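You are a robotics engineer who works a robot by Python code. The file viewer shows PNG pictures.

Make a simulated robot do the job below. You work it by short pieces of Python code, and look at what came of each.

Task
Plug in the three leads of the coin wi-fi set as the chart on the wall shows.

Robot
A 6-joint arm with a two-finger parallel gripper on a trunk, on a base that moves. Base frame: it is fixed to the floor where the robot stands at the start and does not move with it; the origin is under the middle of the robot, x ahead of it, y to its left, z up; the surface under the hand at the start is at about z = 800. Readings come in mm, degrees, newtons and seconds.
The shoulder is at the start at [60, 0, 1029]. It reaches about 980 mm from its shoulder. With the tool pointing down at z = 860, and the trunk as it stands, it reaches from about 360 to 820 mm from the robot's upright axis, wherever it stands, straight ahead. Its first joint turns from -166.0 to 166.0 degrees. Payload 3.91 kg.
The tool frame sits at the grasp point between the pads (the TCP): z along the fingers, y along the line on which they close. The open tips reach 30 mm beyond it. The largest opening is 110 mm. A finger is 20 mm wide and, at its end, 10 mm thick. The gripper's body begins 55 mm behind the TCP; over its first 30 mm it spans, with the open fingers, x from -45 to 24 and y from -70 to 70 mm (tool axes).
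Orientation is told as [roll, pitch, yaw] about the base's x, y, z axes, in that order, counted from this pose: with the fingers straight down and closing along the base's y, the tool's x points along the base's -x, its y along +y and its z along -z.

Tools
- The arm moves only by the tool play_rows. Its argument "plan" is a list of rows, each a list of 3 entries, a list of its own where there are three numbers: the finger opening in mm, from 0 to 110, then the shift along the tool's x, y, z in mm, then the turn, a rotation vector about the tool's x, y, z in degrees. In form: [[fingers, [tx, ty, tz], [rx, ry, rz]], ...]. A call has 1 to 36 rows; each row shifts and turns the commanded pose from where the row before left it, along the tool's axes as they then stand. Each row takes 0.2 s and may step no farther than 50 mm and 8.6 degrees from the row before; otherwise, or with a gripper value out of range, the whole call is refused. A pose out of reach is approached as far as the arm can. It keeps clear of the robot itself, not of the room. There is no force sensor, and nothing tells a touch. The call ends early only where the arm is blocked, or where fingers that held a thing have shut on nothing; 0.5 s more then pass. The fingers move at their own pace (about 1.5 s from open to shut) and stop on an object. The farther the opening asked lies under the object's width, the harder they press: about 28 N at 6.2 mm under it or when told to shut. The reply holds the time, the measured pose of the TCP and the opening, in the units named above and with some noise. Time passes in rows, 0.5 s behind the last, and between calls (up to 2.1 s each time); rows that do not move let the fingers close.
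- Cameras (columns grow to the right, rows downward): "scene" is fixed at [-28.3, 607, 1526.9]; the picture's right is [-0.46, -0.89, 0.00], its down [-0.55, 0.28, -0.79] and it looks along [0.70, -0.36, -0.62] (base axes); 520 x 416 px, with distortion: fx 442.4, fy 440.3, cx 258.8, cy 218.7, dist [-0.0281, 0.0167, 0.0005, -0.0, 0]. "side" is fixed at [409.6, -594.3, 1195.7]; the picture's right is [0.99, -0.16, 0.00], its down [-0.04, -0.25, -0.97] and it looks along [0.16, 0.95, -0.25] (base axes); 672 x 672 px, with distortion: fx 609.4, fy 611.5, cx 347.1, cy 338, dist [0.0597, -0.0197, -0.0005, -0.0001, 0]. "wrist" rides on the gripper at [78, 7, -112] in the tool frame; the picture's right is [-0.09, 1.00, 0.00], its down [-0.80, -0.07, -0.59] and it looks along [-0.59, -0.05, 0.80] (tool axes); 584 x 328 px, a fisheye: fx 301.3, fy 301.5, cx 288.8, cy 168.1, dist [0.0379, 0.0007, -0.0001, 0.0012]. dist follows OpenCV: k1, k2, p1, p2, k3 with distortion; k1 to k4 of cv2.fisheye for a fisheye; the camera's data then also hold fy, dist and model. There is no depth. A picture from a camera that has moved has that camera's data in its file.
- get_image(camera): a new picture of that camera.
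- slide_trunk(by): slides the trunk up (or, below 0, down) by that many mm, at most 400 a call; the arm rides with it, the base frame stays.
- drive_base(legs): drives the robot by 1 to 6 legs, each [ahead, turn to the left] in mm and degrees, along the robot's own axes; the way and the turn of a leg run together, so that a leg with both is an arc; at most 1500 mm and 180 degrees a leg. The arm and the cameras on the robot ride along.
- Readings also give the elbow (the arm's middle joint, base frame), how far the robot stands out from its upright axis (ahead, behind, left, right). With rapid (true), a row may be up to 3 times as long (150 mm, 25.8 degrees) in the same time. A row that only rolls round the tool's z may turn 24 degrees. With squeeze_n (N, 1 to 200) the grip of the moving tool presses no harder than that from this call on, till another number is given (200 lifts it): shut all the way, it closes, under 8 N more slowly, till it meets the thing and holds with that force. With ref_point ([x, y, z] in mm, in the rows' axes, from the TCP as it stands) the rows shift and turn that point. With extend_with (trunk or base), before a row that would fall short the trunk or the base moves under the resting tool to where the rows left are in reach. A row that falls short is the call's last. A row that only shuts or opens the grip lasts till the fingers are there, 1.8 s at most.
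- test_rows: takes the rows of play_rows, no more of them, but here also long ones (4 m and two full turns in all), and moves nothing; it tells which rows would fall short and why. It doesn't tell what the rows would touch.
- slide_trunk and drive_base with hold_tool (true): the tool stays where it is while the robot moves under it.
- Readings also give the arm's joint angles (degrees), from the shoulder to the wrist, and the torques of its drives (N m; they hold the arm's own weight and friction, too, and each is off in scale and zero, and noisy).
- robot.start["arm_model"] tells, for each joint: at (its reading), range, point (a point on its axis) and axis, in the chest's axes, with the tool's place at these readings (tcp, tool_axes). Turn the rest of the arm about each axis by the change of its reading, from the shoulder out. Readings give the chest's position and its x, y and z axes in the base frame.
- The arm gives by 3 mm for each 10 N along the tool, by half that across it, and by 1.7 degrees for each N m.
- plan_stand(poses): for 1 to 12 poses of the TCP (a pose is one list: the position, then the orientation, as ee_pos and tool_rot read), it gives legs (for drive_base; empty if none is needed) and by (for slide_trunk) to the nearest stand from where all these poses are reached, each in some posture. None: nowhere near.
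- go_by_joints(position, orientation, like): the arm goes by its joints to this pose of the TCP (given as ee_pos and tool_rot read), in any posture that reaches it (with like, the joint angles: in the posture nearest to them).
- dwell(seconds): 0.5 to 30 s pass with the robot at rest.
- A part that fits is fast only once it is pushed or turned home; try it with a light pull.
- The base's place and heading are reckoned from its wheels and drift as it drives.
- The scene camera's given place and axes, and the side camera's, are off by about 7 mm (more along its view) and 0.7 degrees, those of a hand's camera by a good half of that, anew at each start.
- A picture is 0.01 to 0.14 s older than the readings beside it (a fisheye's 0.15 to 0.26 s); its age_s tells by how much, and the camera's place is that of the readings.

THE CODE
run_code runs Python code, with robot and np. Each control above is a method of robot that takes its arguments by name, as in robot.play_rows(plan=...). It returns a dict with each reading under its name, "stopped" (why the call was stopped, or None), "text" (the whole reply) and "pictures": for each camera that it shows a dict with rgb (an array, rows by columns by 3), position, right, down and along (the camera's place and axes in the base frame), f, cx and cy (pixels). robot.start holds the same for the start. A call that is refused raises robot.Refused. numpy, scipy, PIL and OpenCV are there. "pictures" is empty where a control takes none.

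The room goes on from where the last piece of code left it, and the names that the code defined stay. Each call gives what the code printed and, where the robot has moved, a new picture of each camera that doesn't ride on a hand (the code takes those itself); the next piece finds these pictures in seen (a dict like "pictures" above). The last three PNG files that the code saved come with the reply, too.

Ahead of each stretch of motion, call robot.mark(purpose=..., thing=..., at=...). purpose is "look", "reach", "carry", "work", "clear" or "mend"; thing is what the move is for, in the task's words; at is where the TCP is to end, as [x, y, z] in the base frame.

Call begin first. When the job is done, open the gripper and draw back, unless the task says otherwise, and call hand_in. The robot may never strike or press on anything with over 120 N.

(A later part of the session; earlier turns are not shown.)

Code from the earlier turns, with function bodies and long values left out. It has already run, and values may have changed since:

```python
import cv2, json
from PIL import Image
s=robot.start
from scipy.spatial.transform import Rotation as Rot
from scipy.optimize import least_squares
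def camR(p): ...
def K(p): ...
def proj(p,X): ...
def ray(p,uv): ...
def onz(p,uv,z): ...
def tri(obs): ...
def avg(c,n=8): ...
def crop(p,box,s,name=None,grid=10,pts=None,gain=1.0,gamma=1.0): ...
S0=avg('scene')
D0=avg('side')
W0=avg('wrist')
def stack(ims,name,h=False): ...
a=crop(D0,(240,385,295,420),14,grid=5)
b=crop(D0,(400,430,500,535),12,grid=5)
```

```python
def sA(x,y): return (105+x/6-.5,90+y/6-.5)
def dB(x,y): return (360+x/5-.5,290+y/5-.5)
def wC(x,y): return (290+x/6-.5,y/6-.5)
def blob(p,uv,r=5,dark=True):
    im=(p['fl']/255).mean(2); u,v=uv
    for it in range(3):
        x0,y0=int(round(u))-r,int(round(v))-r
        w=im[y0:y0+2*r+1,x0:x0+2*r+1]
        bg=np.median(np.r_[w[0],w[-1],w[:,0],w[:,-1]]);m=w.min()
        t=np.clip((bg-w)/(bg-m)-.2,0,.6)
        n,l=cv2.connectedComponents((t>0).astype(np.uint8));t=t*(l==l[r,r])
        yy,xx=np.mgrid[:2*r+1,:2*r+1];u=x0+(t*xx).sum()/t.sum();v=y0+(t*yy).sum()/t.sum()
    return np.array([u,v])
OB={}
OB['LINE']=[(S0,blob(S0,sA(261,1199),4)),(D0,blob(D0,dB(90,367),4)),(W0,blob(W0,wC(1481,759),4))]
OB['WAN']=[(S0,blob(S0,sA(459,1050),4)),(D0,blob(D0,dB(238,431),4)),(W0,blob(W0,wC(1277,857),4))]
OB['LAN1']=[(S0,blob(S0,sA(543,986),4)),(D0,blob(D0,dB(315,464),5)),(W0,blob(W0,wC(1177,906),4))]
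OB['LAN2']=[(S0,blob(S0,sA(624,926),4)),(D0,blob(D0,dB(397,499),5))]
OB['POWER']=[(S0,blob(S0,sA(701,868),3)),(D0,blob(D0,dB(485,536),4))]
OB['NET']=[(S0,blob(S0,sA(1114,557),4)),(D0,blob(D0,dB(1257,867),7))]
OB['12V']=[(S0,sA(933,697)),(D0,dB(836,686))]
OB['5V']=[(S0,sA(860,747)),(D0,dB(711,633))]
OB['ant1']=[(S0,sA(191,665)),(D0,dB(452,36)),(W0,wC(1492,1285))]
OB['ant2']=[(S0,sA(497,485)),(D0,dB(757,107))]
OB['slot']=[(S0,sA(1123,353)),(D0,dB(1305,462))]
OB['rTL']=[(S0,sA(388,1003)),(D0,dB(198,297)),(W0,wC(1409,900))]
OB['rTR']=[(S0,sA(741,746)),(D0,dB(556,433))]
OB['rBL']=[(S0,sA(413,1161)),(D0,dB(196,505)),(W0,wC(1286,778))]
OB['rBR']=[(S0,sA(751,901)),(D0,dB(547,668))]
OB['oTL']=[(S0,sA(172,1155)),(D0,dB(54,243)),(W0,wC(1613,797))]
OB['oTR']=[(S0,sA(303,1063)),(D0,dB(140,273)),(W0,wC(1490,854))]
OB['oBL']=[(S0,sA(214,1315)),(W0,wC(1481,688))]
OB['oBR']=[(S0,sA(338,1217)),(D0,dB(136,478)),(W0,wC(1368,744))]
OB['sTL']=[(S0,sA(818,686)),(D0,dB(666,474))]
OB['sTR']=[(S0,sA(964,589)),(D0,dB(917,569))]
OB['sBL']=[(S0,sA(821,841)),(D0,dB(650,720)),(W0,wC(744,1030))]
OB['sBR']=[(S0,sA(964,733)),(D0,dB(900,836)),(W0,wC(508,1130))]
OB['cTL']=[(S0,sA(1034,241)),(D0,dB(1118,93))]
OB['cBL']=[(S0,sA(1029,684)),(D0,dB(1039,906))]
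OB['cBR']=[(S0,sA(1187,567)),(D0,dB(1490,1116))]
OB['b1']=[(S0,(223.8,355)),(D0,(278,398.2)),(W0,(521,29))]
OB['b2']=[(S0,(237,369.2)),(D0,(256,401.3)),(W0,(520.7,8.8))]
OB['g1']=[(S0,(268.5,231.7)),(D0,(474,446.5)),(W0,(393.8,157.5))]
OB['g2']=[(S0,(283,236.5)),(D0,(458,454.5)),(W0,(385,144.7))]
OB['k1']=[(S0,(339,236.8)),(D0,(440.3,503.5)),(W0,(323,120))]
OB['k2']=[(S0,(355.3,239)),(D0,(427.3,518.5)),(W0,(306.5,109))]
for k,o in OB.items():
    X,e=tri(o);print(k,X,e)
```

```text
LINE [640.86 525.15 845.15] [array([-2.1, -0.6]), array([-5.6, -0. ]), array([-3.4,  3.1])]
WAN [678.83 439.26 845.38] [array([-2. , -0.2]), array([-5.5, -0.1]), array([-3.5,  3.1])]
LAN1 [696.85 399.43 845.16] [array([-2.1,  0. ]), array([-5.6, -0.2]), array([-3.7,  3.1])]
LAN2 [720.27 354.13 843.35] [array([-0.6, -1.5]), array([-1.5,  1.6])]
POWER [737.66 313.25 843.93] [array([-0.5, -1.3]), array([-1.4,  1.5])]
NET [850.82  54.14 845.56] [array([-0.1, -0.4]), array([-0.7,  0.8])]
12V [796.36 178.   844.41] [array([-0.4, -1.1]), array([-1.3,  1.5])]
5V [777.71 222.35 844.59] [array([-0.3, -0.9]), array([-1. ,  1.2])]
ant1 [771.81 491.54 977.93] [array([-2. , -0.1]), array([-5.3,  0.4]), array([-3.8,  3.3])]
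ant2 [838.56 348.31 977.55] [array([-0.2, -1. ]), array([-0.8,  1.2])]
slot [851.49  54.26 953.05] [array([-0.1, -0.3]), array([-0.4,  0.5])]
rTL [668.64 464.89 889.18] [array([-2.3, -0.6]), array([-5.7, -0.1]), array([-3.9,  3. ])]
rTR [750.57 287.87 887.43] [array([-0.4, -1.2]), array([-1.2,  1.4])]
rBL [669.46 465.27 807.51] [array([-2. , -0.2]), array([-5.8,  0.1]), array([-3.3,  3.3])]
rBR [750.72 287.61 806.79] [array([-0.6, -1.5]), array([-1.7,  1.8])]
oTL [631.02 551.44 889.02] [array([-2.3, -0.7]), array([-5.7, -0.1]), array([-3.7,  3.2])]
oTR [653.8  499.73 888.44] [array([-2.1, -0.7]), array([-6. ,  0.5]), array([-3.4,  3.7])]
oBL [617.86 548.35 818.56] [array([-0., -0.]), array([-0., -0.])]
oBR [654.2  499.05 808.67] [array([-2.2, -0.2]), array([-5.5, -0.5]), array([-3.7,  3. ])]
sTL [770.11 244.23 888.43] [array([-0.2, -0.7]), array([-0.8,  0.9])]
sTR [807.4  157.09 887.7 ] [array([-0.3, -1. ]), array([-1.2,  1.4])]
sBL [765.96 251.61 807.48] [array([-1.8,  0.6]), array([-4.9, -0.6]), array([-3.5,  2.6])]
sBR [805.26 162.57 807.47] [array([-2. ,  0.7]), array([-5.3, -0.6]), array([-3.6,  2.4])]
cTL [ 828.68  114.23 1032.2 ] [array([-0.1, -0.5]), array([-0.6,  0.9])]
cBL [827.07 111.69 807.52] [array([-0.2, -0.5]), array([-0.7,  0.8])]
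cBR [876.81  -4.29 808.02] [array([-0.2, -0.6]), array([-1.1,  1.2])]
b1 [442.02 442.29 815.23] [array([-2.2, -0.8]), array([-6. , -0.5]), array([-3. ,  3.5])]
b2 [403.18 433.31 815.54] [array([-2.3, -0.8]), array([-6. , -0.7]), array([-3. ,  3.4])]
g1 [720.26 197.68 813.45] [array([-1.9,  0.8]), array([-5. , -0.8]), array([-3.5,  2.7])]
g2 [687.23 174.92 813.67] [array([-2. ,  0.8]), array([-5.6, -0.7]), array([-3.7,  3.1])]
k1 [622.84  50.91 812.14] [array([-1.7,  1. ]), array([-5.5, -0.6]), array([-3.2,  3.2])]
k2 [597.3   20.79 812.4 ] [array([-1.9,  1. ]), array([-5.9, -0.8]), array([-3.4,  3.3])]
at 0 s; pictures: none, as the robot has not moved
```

```python
crop(D0,(140,0,340,210),6,'a.png',gamma=.7);crop(S0,(405,10,520,150),9,'b.png',gamma=.7);
a=crop(W0,(90,100,210,225),7,gamma=.7);b=crop(W0,(385,85,505,210),7,gamma=.7);stack([a,b],'c.png',True);
```

```text
at 0 s; pictures: a.png, b.png, c.png
```

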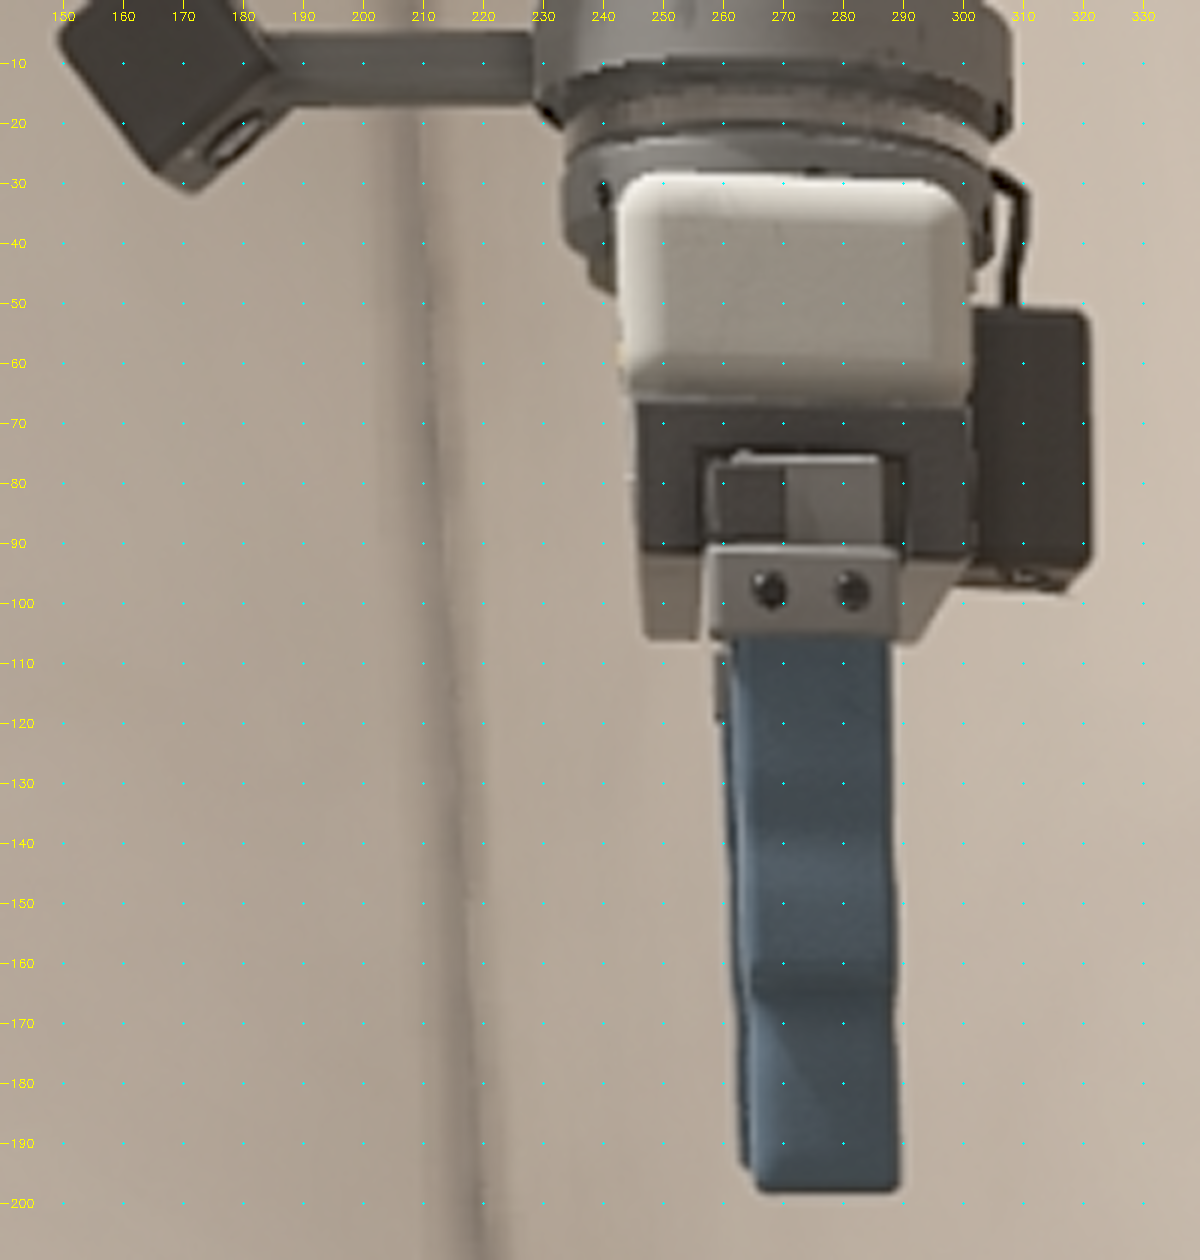

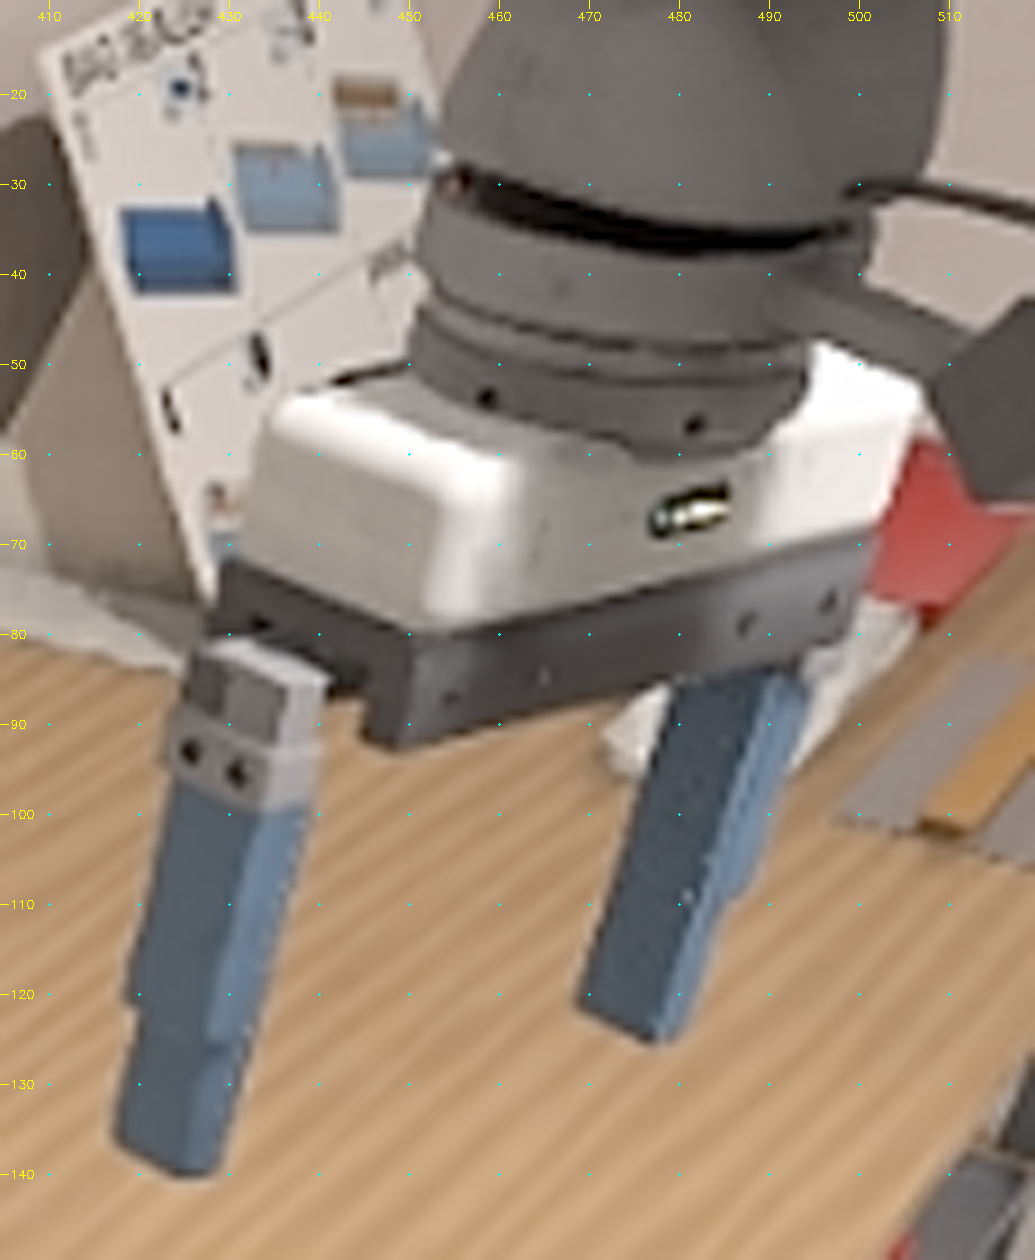

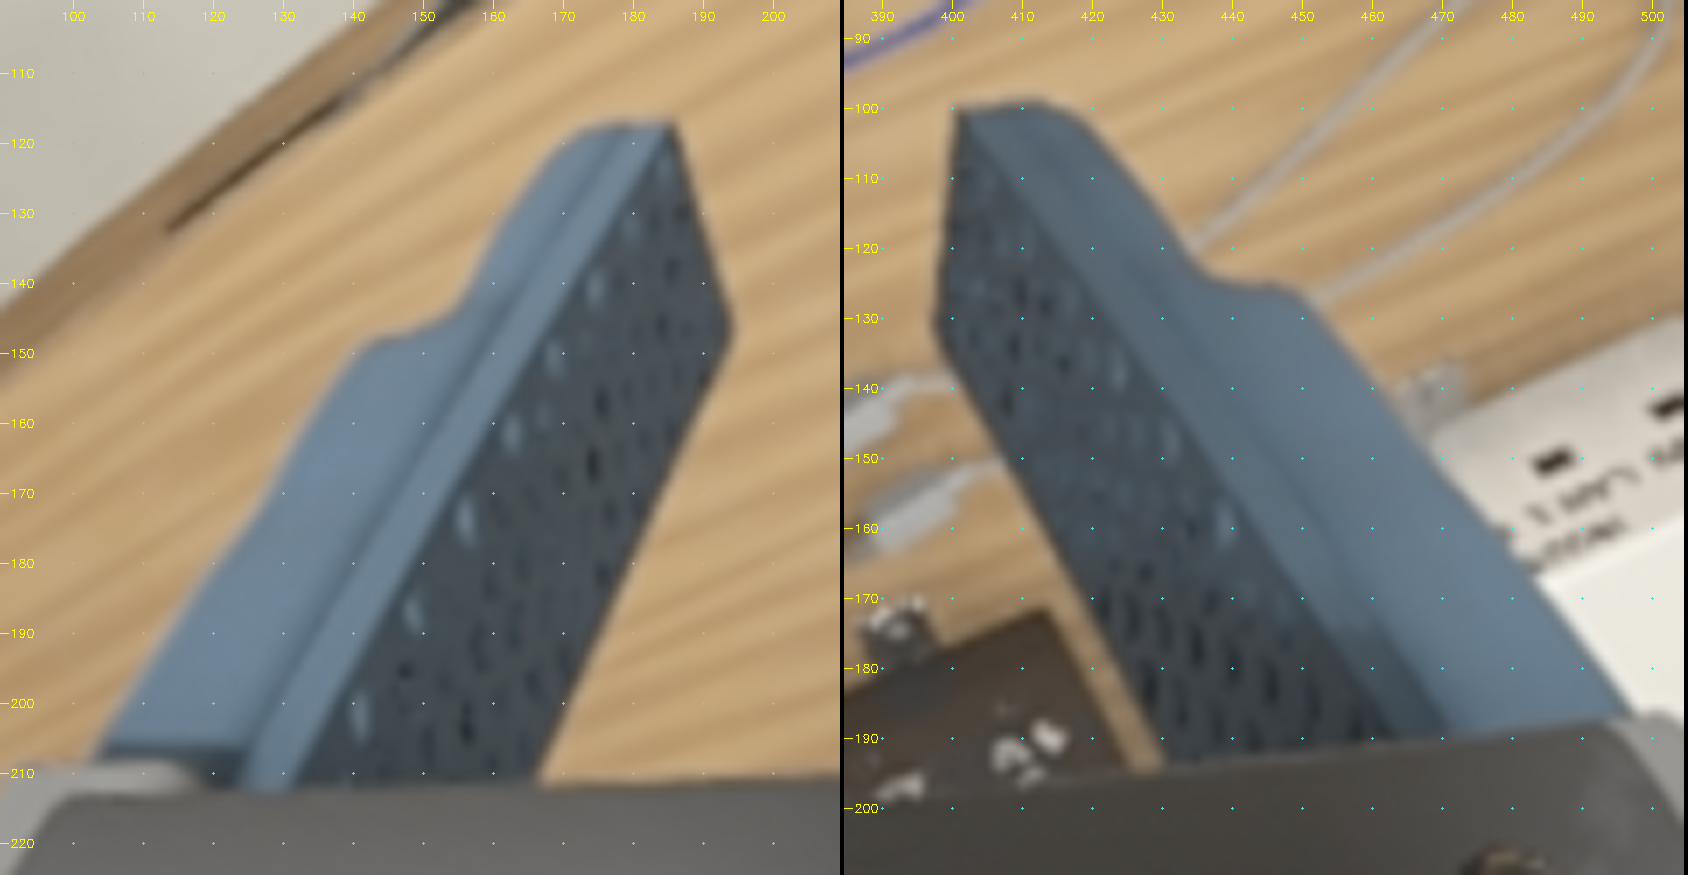

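```python
R0=np.diag([-1.,1,-1])
def Rt(rpy): return Rot.from_euler('xyz',rpy,degrees=True).as_matrix()@R0
def rpy_of(R): return Rot.from_matrix(R@R0.T).as_euler('xyz',degrees=True)
MP=np.array([78.3,7,-111.6]); MR=camR(W0)@Rt([0,0,0])   # cam axes in tool frame (rows)
def toolpose(p):
    R=camR(p).T@MR; return p['position']-R@MP,R
S0['cam']='scene';D0['cam']='side';W0['cam']='wrist';W0['id']='W0'
CAL={'scene':np.zeros(6),'side':np.zeros(6),'wrist':np.zeros(6)};PC={}
def cor(p,cal=None,pc=None):
    cal=CAL if cal is None else cal; pc=PC if pc is None else pc
    c=cal[p['cam']]
    R=camR(p);q={k:p[k] for k in('f','fy','cx','cy','dist','model')}
    pos=p['position']+R.T@c[:3];R=Rot.from_rotvec(np.radians(c[3:])).as_matrix()@R
    if p.get('id') in pc:
        e=pc[p['id']];dR=Rot.from_rotvec(np.radians(e[3:])).as_matrix();t,_=toolpose(p)
        pos=t+e[:3]+dR@(pos-t);R=R@dR.T
    q['position']=pos;q['right'],q['down'],q['along']=R
    return q
T0=toolpose(W0)
TOBS=[(W0,T0,(10,-55,30),(185.8,116.5)),(W0,T0,(-10,-55,30),(194.8,147)),(W0,T0,(10,55,30),(400.2,99.7)),(W0,T0,(-10,55,30),(396.8,132)),
(D0,T0,(10,-63,30),(265.3,198.3)),(D0,T0,(-10,-63,30),(289.7,198.2)),(D0,T0,(10,55,30),(262.7,194.3)),
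(S0,T0,(-10,-55,30),(468.2,121.6)),(S0,T0,(10,-55,30),(476.5,126.3)),(S0,T0,(10,55,30),(428.6,139.8)),(S0,T0,(-10,65,30),(416.6,136.5))]
SOCK=['LINE','WAN','LAN1','LAN2','POWER','5V','12V','NET']
PT={}
def BA(verbose=True,sp=0.4,sr=0.08):
    names=list(OB);ids=sorted({p['id'] for o in OB.values() for p,_ in o if p['cam']=='wrist'})
    X0=np.array([PT[n] if n in PT else tri([(cor(p),uv) for p,uv in OB[n]])[0] for n in names])
    x0=np.r_[CAL['scene'],CAL['side'],CAL['wrist'],np.concatenate([PC.get(i,np.zeros(6)) for i in ids]),X0.ravel()]
    views={}
    for j,n in enumerate(names):
        for p,uv in OB[n]: views.setdefault(id(p),[p,[],[],[]]);v=views[id(p)];v[1].append(j);v[2].append(uv);v[3].append(.2 if n in SOCK else .5)
    def un(x):
        cal={'scene':x[:6],'side':x[6:12],'wrist':x[12:18]};pc={i:x[18+6*k:24+6*k] for k,i in enumerate(ids)}
        return cal,pc,x[18+6*len(ids):].reshape(-1,3)
    def f(x):
        cal,pc,X=un(x);r=[]
        for p,js,uvs,sg in views.values(): r.append(((proj(cor(p,cal,pc),X[js])-np.array(uvs))/np.array(sg)[:,None]).ravel())
        for p,T,pt,uv in TOBS: r.append((proj(cor(p,cal,{}),T[0]+T[1]@np.array(pt,float))[0]-uv)/.7)
        r+= [cal['scene']/[5,5,9,.5,.5,.5],cal['side']/[5,5,9,.5,.5,.5],cal['wrist']/[3,3,4,.35,.35,.35]]
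        for i in ids: r.append(pc[i]/[sp,sp,sp,sr,sr,sr])
        for grp,sg in((SOCK,.2),(['rBL','rBR','oBL','oBR','sBL','sBR','cBL','cBR'],.7)):
            z=X[[names.index(n) for n in grp],2];r.append((z-z.mean())/sg)
        return np.concatenate(r)
    s=least_squares(f,x0,loss='soft_l1',f_scale=2)
    cal,pc,X=un(s.x);CAL.update(cal);PC.update(pc);PT.update(dict(zip(names,X)))
    print('cal',cal,'cost',s.cost,len(s.fun))
    if verbose:
        for n in names: print(n,PT[n],' '.join('%s(%.1f,%.1f)'%(p.get('id',p['cam'][:2]),*(proj(cor(p),PT[n])[0]-uv)) for p,uv in OB[n]))
        print([np.round(proj(cor(p,None,{}),T[0]+T[1]@np.array(pt,float))[0]-uv,1).tolist() for p,T,pt,uv in TOBS]);print(pc)
BA()
for a,b in[('oTL','oTR'),('rTL','rTR'),('WAN','POWER'),('sTL','sTR'),('cBL','cBR'),('LINE','NET')]:
    d=PT[a]-PT[b];print(a,b,np.linalg.norm(d),np.degrees(np.arctan2(d[1],d[0]))-90)
```

```text
cal {'scene': array([-1.  ,  4.11,  4.89,  0.15,  0.21, -0.35]), 'side': array([-2.19,  2.64,  6.35,  0.03,  0.62,  0.13]), 'wrist': array([-2.36,  2.16,  8.25, -0.14,  0.03, -0.  ])} cost 21.38512953152224 224
LINE [636.74 526.62 841.9 ] sc(0.0,-0.1) si(-0.0,-0.0) W0(0.0,-0.0)
WAN [674.65 440.97 841.99] sc(0.0,0.1) si(0.1,0.1) W0(0.1,-0.0)
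LAN1 [692.55 401.15 841.94] sc(-0.0,0.0) si(-0.0,-0.0) W0(-0.0,0.1)
LAN2 [710.42 361.72 841.91] sc(0.0,-0.0) si(-0.0,-0.0)
POWER [728.08 321.35 841.98] sc(-0.0,0.1) si(0.0,0.0)
NET [842.81  64.28 841.96] sc(-0.0,0.0) si(0.0,0.0)
12V [787.8  187.23 841.95] sc(-0.1,-0.4) si(-0.1,0.1)
5V [768.57 231.3  841.96] sc(0.0,0.2) si(0.1,-0.1)
ant1 [765.94 491.93 974.87] sc(0.2,0.2) si(0.1,0.2) W0(0.3,0.3)
ant2 [826.84 355.59 975.52] sc(0.1,0.2) si(0.1,-0.1)
slot [842.93  64.1  949.13] sc(0.0,0.1) si(0.0,-0.0)
rTL [664.48 466.28 885.75] sc(-0.2,-0.3) si(-0.1,0.0) W0(-0.2,-0.2)
rTR [740.88 296.08 885.3 ] sc(0.0,0.0) si(0.0,-0.0)
rBL [665.32 466.94 804.57] sc(0.1,-0.0) si(-0.2,0.1) W0(0.1,0.4)
rBR [741.71 296.13 804.87] sc(-0.2,-0.3) si(-0.2,0.3)
oTL [626.93 552.7  885.48] sc(-0.1,-0.1) si(-0.1,-0.1) W0(-0.2,-0.1)
oTR [649.69 501.12 884.99] sc(0.0,-0.3) si(-0.4,0.6) W0(0.2,0.4)
oBL [627.05 552.9  804.86] sc(-0.1,0.0) W0(-0.2,-0.1)
oBR [650.31 500.86 804.92] sc(-0.1,0.3) si(0.1,-0.2) W0(-0.4,-0.1)
sTL [760.46 252.86 885.73] sc(0.1,0.4) si(0.2,-0.2)
sTR [798.76 166.42 884.98] sc(-0.1,-0.4) si(-0.1,0.2)
sBL [760.83 254.04 804.72] sc(0.2,0.3) si(0.3,-0.3) W0(0.1,-0.3)
sBR [800.04 165.7  804.82] sc(-0.1,0.1) si(0.0,-0.1) W0(-0.2,-0.1)
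cTL [ 819.5   123.45 1028.61] sc(-0.0,-0.2) si(-0.1,0.1)
cBL [818.48 121.26 804.52] sc(0.2,0.2) si(0.1,-0.2)
cBR [869.67   6.18 804.71] sc(-0.1,-0.5) si(-0.1,0.1)
b1 [439.59 444.91 810.17] sc(-0.0,-0.0) si(-0.0,0.0) W0(-0.0,-0.0)
b2 [400.88 436.04 810.15] sc(-0.1,-0.0) si(0.0,-0.1) W0(-0.2,-0.1)
g1 [715.84 200.39 810.33] sc(0.1,0.3) si(0.3,-0.3) W0(-0.0,-0.3)
g2 [683.52 177.76 810.31] sc(-0.1,0.2) si(0.0,-0.1) W0(-0.1,0.0)
k1 [619.81  54.24 808.78] sc(0.2,-0.1) si(0.1,0.0) W0(0.2,-0.1)
k2 [594.87  24.32 808.69] sc(-0.1,-0.1) si(-0.0,0.0) W0(-0.0,-0.1)
[[0.0, -0.6], [0.4, 1.1], [-0.1, -0.9], [-0.3, 0.9], [0.2, -0.0], [-0.5, 0.0], [0.2, -0.0], [-0.6, 0.0], [0.2, -0.1], [0.9, 0.5], [-0.4, 0.0]]
{'W0': array([-0.08, -0.02, -0.02,  0.01,  0.02, -0.01])}
oTL oTR 56.37748218237481 23.815071294059862
rTL rTR 186.56250706657661 24.175374615178214
WAN POWER 131.00878077004714 24.06969808715229
sTL sTR 94.54550737615195 23.89858508351547
cBL cBR 125.94877935409905 23.98010062389953
LINE NET 506.18632836742603 24.023765354592925
at 0 s; pictures: none, as the robot has not moved
```

```python
ends={'g1':([(S0,(265.2,236.5)),(D0,(461,441.5)),(W0,(402,152.5))],[(S0,(272,226)),(D0,(489,452)),(W0,(384.5,163))]),
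'g2':([(S0,(280,241.3)),(D0,(445.5,449.3)),(W0,(392.7,139.5))],[(S0,(286.7,231)),(D0,(472.5,460)),(W0,(375,151))]),
'b1':([(S0,(233,349)),(D0,(280,401.5)),(W0,(512,30))],[(S0,(211.5,363)),(W0,(531,28.3))]),
'b2':([(S0,(246.5,362.8)),(D0,(258,404.5)),(W0,(511.5,9.7))],[(S0,(224.7,377.3)),(W0,(530.5,7.7))]),
'k1':([(S0,(338.5,242.5)),(D0,(423,498)),(W0,(329.7,111.7))],[(D0,(457,508)),(W0,(316.7,127.5))]),
'k2':([(S0,(354.5,244.7)),(D0,(409.5,513)),(W0,(313,100.5))],[(D0,(444.5,523.7)),(W0,(300,116.7))])}
YAW={}
for k,(a,b) in ends.items():
    z=PT[k][2];A=np.mean([onz(cor(p),uv,z) for p,uv in a if p is not D0],0);B=np.mean([onz(cor(p),uv,z) for p,uv in b if p is not D0],0)
    YAW[k]=np.degrees(np.arctan2(*(B-A)[[1,0]]));print(k,A,B,np.linalg.norm(B-A),YAW[k])
def Rg(yaw,tilt,roll=0): return (Rot.from_euler('z',yaw,degrees=True)*Rot.from_euler('x',roll,degrees=True)*Rot.from_euler('y',-tilt,degrees=True)).as_matrix()@R0
print(Rg(0,30)[:,2])
def hv(y): return np.array([np.cos(np.radians(y)),np.sin(np.radians(y)),0])
poses=[]
for k in YAW:
    R=Rg(YAW[k],30);poses.append(list(PT[k]-R[:,2]*27)+list(rpy_of(R)))
for k in['LINE','WAN','LAN2','POWER','12V','NET']:
    R=Rg(24,30);poses.append(list(PT[k]-hv(24)*14-R[:,2]*27)+list(rpy_of(R)))
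poses=[[float(x) for x in p] for p in poses]
print(robot.plan_stand(poses=poses)['text'])
CMD=[T0[0].copy(),Rt([0,0,0]),110.]
print(CMD)
def row(a,b,f): return [float(f),[float(x) for x in a[1].T@(b[0]-a[0])],[float(x) for x in Rot.from_matrix(a[1].T@b[1]).as_rotvec(degrees=True)]]
seq=[CMD]+[(np.array(poses[i][:3]),Rt(poses[i][3:])) for i in(0,6,1,7,2,11,3,8,4,9,5,10)]
print(robot.test_rows(plan=[row(a,b,30) for a,b in zip(seq[:8],seq[1:9])])['text'])
```

```text
g1 [704.94 216.67 810.33] [730.9  181.44 810.33] 43.76498025048648 -53.62119413273476
g2 [672.03 192.99 810.31] [697.6  158.35 810.31] 43.06041189638756 -53.56435344808662
b1 [443.6  423.41 810.17] [434.9  471.33 810.17] 48.702575781167106 100.29708450902227
b2 [405.09 414.55 810.15] [396.   461.63 810.15] 47.95712889775038 100.9250921701226
k1 [603.36  67.61 808.78] [635.11  41.36 808.78] 41.19310823303512 -39.57340897579036
k2 [578.66  38.02 808.69] [609.73  11.42 808.69] 40.898199838411934 -40.5716582011933
[ 0.5   0.   -0.87]
legs: [[75.0, 0.0]]
by: 0.0
[array([ 429.4,    8.9, 1203.5]), array([[-1.,  0.,  0.],
       [ 0.,  1.,  0.],
       [ 0.,  0., -1.]]), 110.0]
every row is in reach
at 0 s; pictures: scene, side
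```

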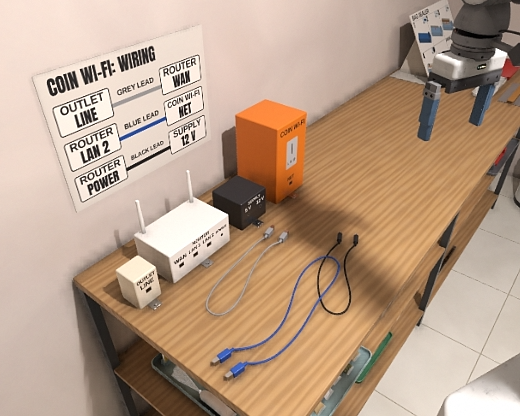

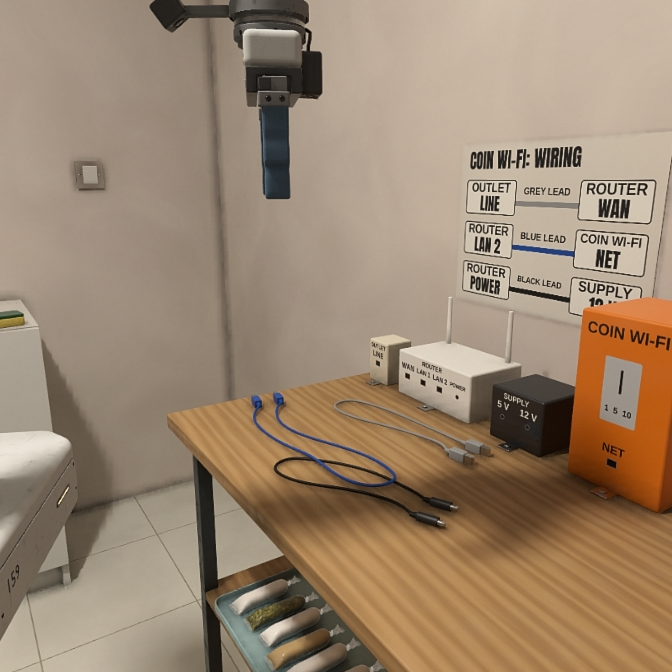

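```python
print(robot.test_rows(plan=[row(a,b,30) for a,b in zip([CMD]+seq[9:12],seq[9:13])])['text'])
from scipy.spatial.transform import Slerp
LOG=[]
def mkrows(wps,v=40,w=7.0,blend=25,ease=True):
    # wps: list of (pos,R,opening); corners rounded, speed eased
    P=[CMD]+list(wps)
    L=[max(np.linalg.norm(b[0]-a[0])/v,np.degrees(Rot.from_matrix(a[1].T@b[1]).magnitude())/w,1e-3) for a,b in zip(P,P[1:])]
    T=np.r_[0,np.cumsum(L)];sl=Slerp(T,Rot.from_matrix([p[1] for p in P]))
    pos=np.array([p[0] for p in P]);op=[p[2] for p in P]
    lin=lambda t:np.array([np.interp(t,T,pos[:,i]) for i in range(3)])
    def at(t):
        for i in range(1,len(P)-1):
            h=min(blend/v,L[i-1]/2,L[i]/2)
            if abs(t-T[i])<h:
                u=(t-T[i]+h)/(2*h);return (1-u)**2*lin(T[i]-h)+2*u*(1-u)*pos[i]+u*u*lin(T[i]+h)
        return lin(t)
    n=1
    while True:
        sp=np.minimum(1,np.minimum(np.arange(n)+.8,np.arange(n)[::-1]+.8)/2.2) if ease else np.ones(n)
        if sp.sum()>=T[-1]-1e-6:break
        n+=1
    ts=np.minimum(np.cumsum(sp)/sp.sum()*T[-1],T[-1])
    Q=[CMD]+[(at(t),sl(t).as_matrix(),np.interp(t,T,op)) for t in ts]
    return [row(a,b,b[2]) for a,b in zip(Q,Q[1:])]
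def play(rows,end,**kw):
    global LAST
    r=robot.play_rows(plan=rows,**kw);LAST=r
    CMD[:]=[np.array(end[0],float),end[1],end[2]]
    e=np.array(r['ee_pos'])-CMD[0];dr=Rot.from_matrix(Rt(r['tool_rot'])@CMD[1].T).as_rotvec(degrees=True)
    LOG.append((CMD[0].copy(),CMD[1].copy(),{k:v for k,v in r.items() if k!='pictures'}))
    print(len(rows),'rows; stopped',r['stopped'],'t',r['time_s'],'pos',r['ee_pos'],'err(n,l,z)',np.array([e@hv(24),e@hv(114),e[2]]),'drot',dr,'open',r['opening'],'tq',r['joint torques'],'chest',r['chest position'])
    return r
def move(wps,v=40,w=7.0,blend=25,ease=True,hold=0,**kw):
    rows=mkrows(wps,v,w,blend,ease);rows+=[[rows[-1][0],[0,0,0],[0,0,0]]]*hold
    return play(rows,wps[-1],**kw)
VW={'W0':W0}
def snap(name,n=4):
    p=avg('wrist',n);p['cam']='wrist';p['id']=name;p['cmd']=(CMD[0].copy(),CMD[1].copy(),CMD[2]);VW[name]=p
    return p
def fixed(n=6):
    s=avg('scene',n);s['cam']='scene';d=avg('side',n);d['cam']='side';return s,d
UP=np.array([0,0,1.])
R=Rg(YAW['g1'],30)
tip=PT['g1']+UP*65-hv(YAW['g1'])*12
tgt=tip-R[:,2]*30
robot.mark(purpose='reach',thing='first plug of the grey lead',at=[float(x) for x in PT['g1']-R[:,2]*30])
r=move([(tgt+UP*110-hv(24)*45,Rg(YAW['g1']*.9,27),36),(tgt,R,36)],v=45,blend=60)
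print(r['text']);print(r['pictures'].keys())
W1=snap('W1');S1,D1=fixed()
print(toolpose(W1)[0]-CMD[0])
crop(W1,(0,0,584,328),3,'a.png',grid=20);
```

```text
every row is in reach
13 rows; stopped None t 3.1 pos [699.7, 221.8, 904.7] err(n,l,z) [-0.25 -0.25  3.39] drot [-0.08 -0.06  0.12] open 36.5 tq [-0.2, -17.97, 0.15, -7.08, -0.67, 0.01, 0.0] chest [0.3, 0.2, 1029.7]
time_s: 3.1
ee_pos: [699.7, 221.8, 904.7]
tool_rot: [0.0, -30.1, -53.5]
opening: 36.5
joint angles: [-27.8, 49.3, 0.0, 75.3, -36.6, 56.4, 102.3]
joint torques: [-0.2, -17.97, 0.15, -7.08, -0.67, 0.01, 0.0]
elbow: [350.4, 155.2, 1261.9]
joints allow a turn about the tool's z of: [70.0, -270.0]
trunk travel left (down, up): [-454.0, 156.0]
robot x, y, heading: [2.2, -6.3, -0.0]
stands out: [741.0, 260.0, 370.0, 263.0]
chest position: [0.3, 0.2, 1029.7]
chest axes: [[1.0, 0.0, -0.0002], [0.0, 1.0, 0.0], [0.0002, 0.0, 1.0]]
dict_keys([])
[ 0.51 -0.77  2.36]
at 3 s; pictures: scene, side, a.png
```

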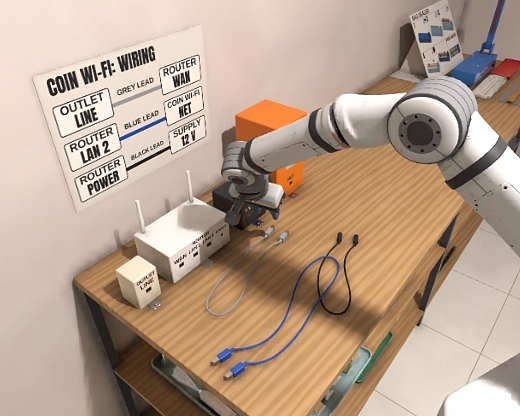

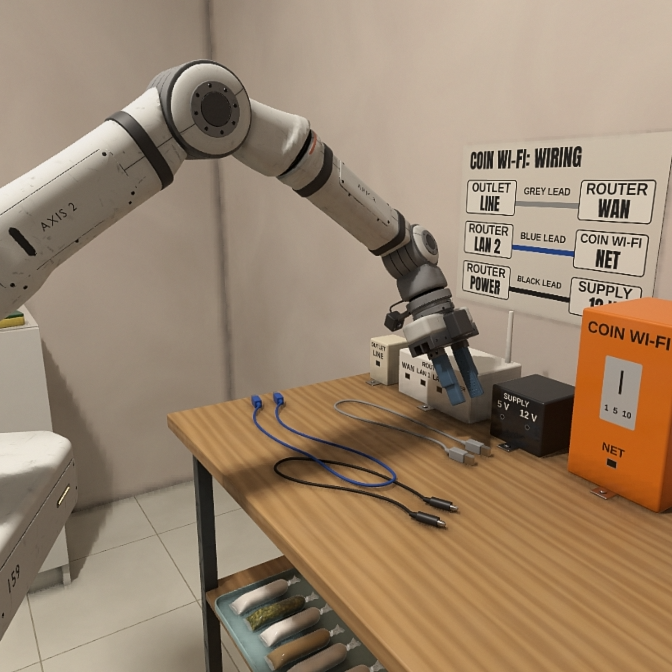

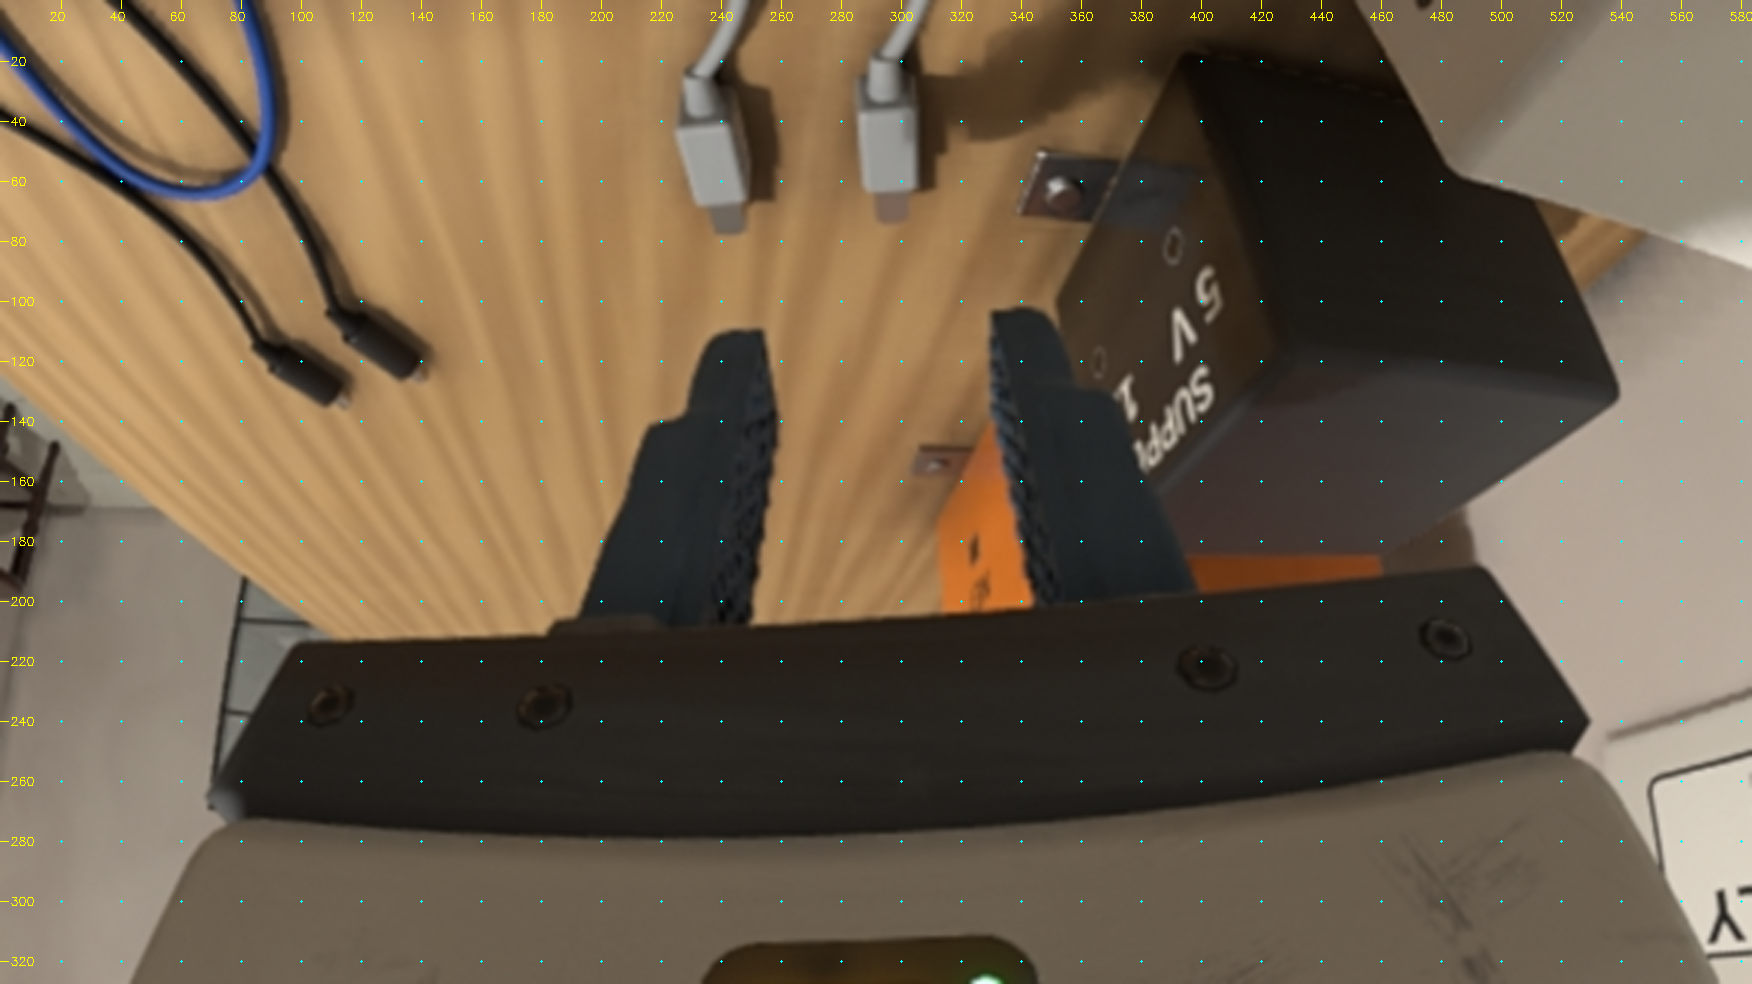

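```python
print([r['pictures']['wrist']['position'] for r in W1['r']],[r['pictures']['wrist']['age_s'] for r in W1['r']])
crop(W1,(215,10,325,90),14,'a.png',grid=5);crop(W1,(295,5,465,205),7,'b.png',gamma=.6);crop(D1,(400,300,510,475),8,'c.png',gamma=.7);
```

```text
[array([632.4, 324.9, 961.1]), array([632.4, 324.9, 961.1]), array([632.4, 324.9, 961.1]), array([632.4, 324.9, 961.1])] [0.233, 0.233, 0.233, 0.233]
at 3 s; pictures: a.png, b.png, c.png
```

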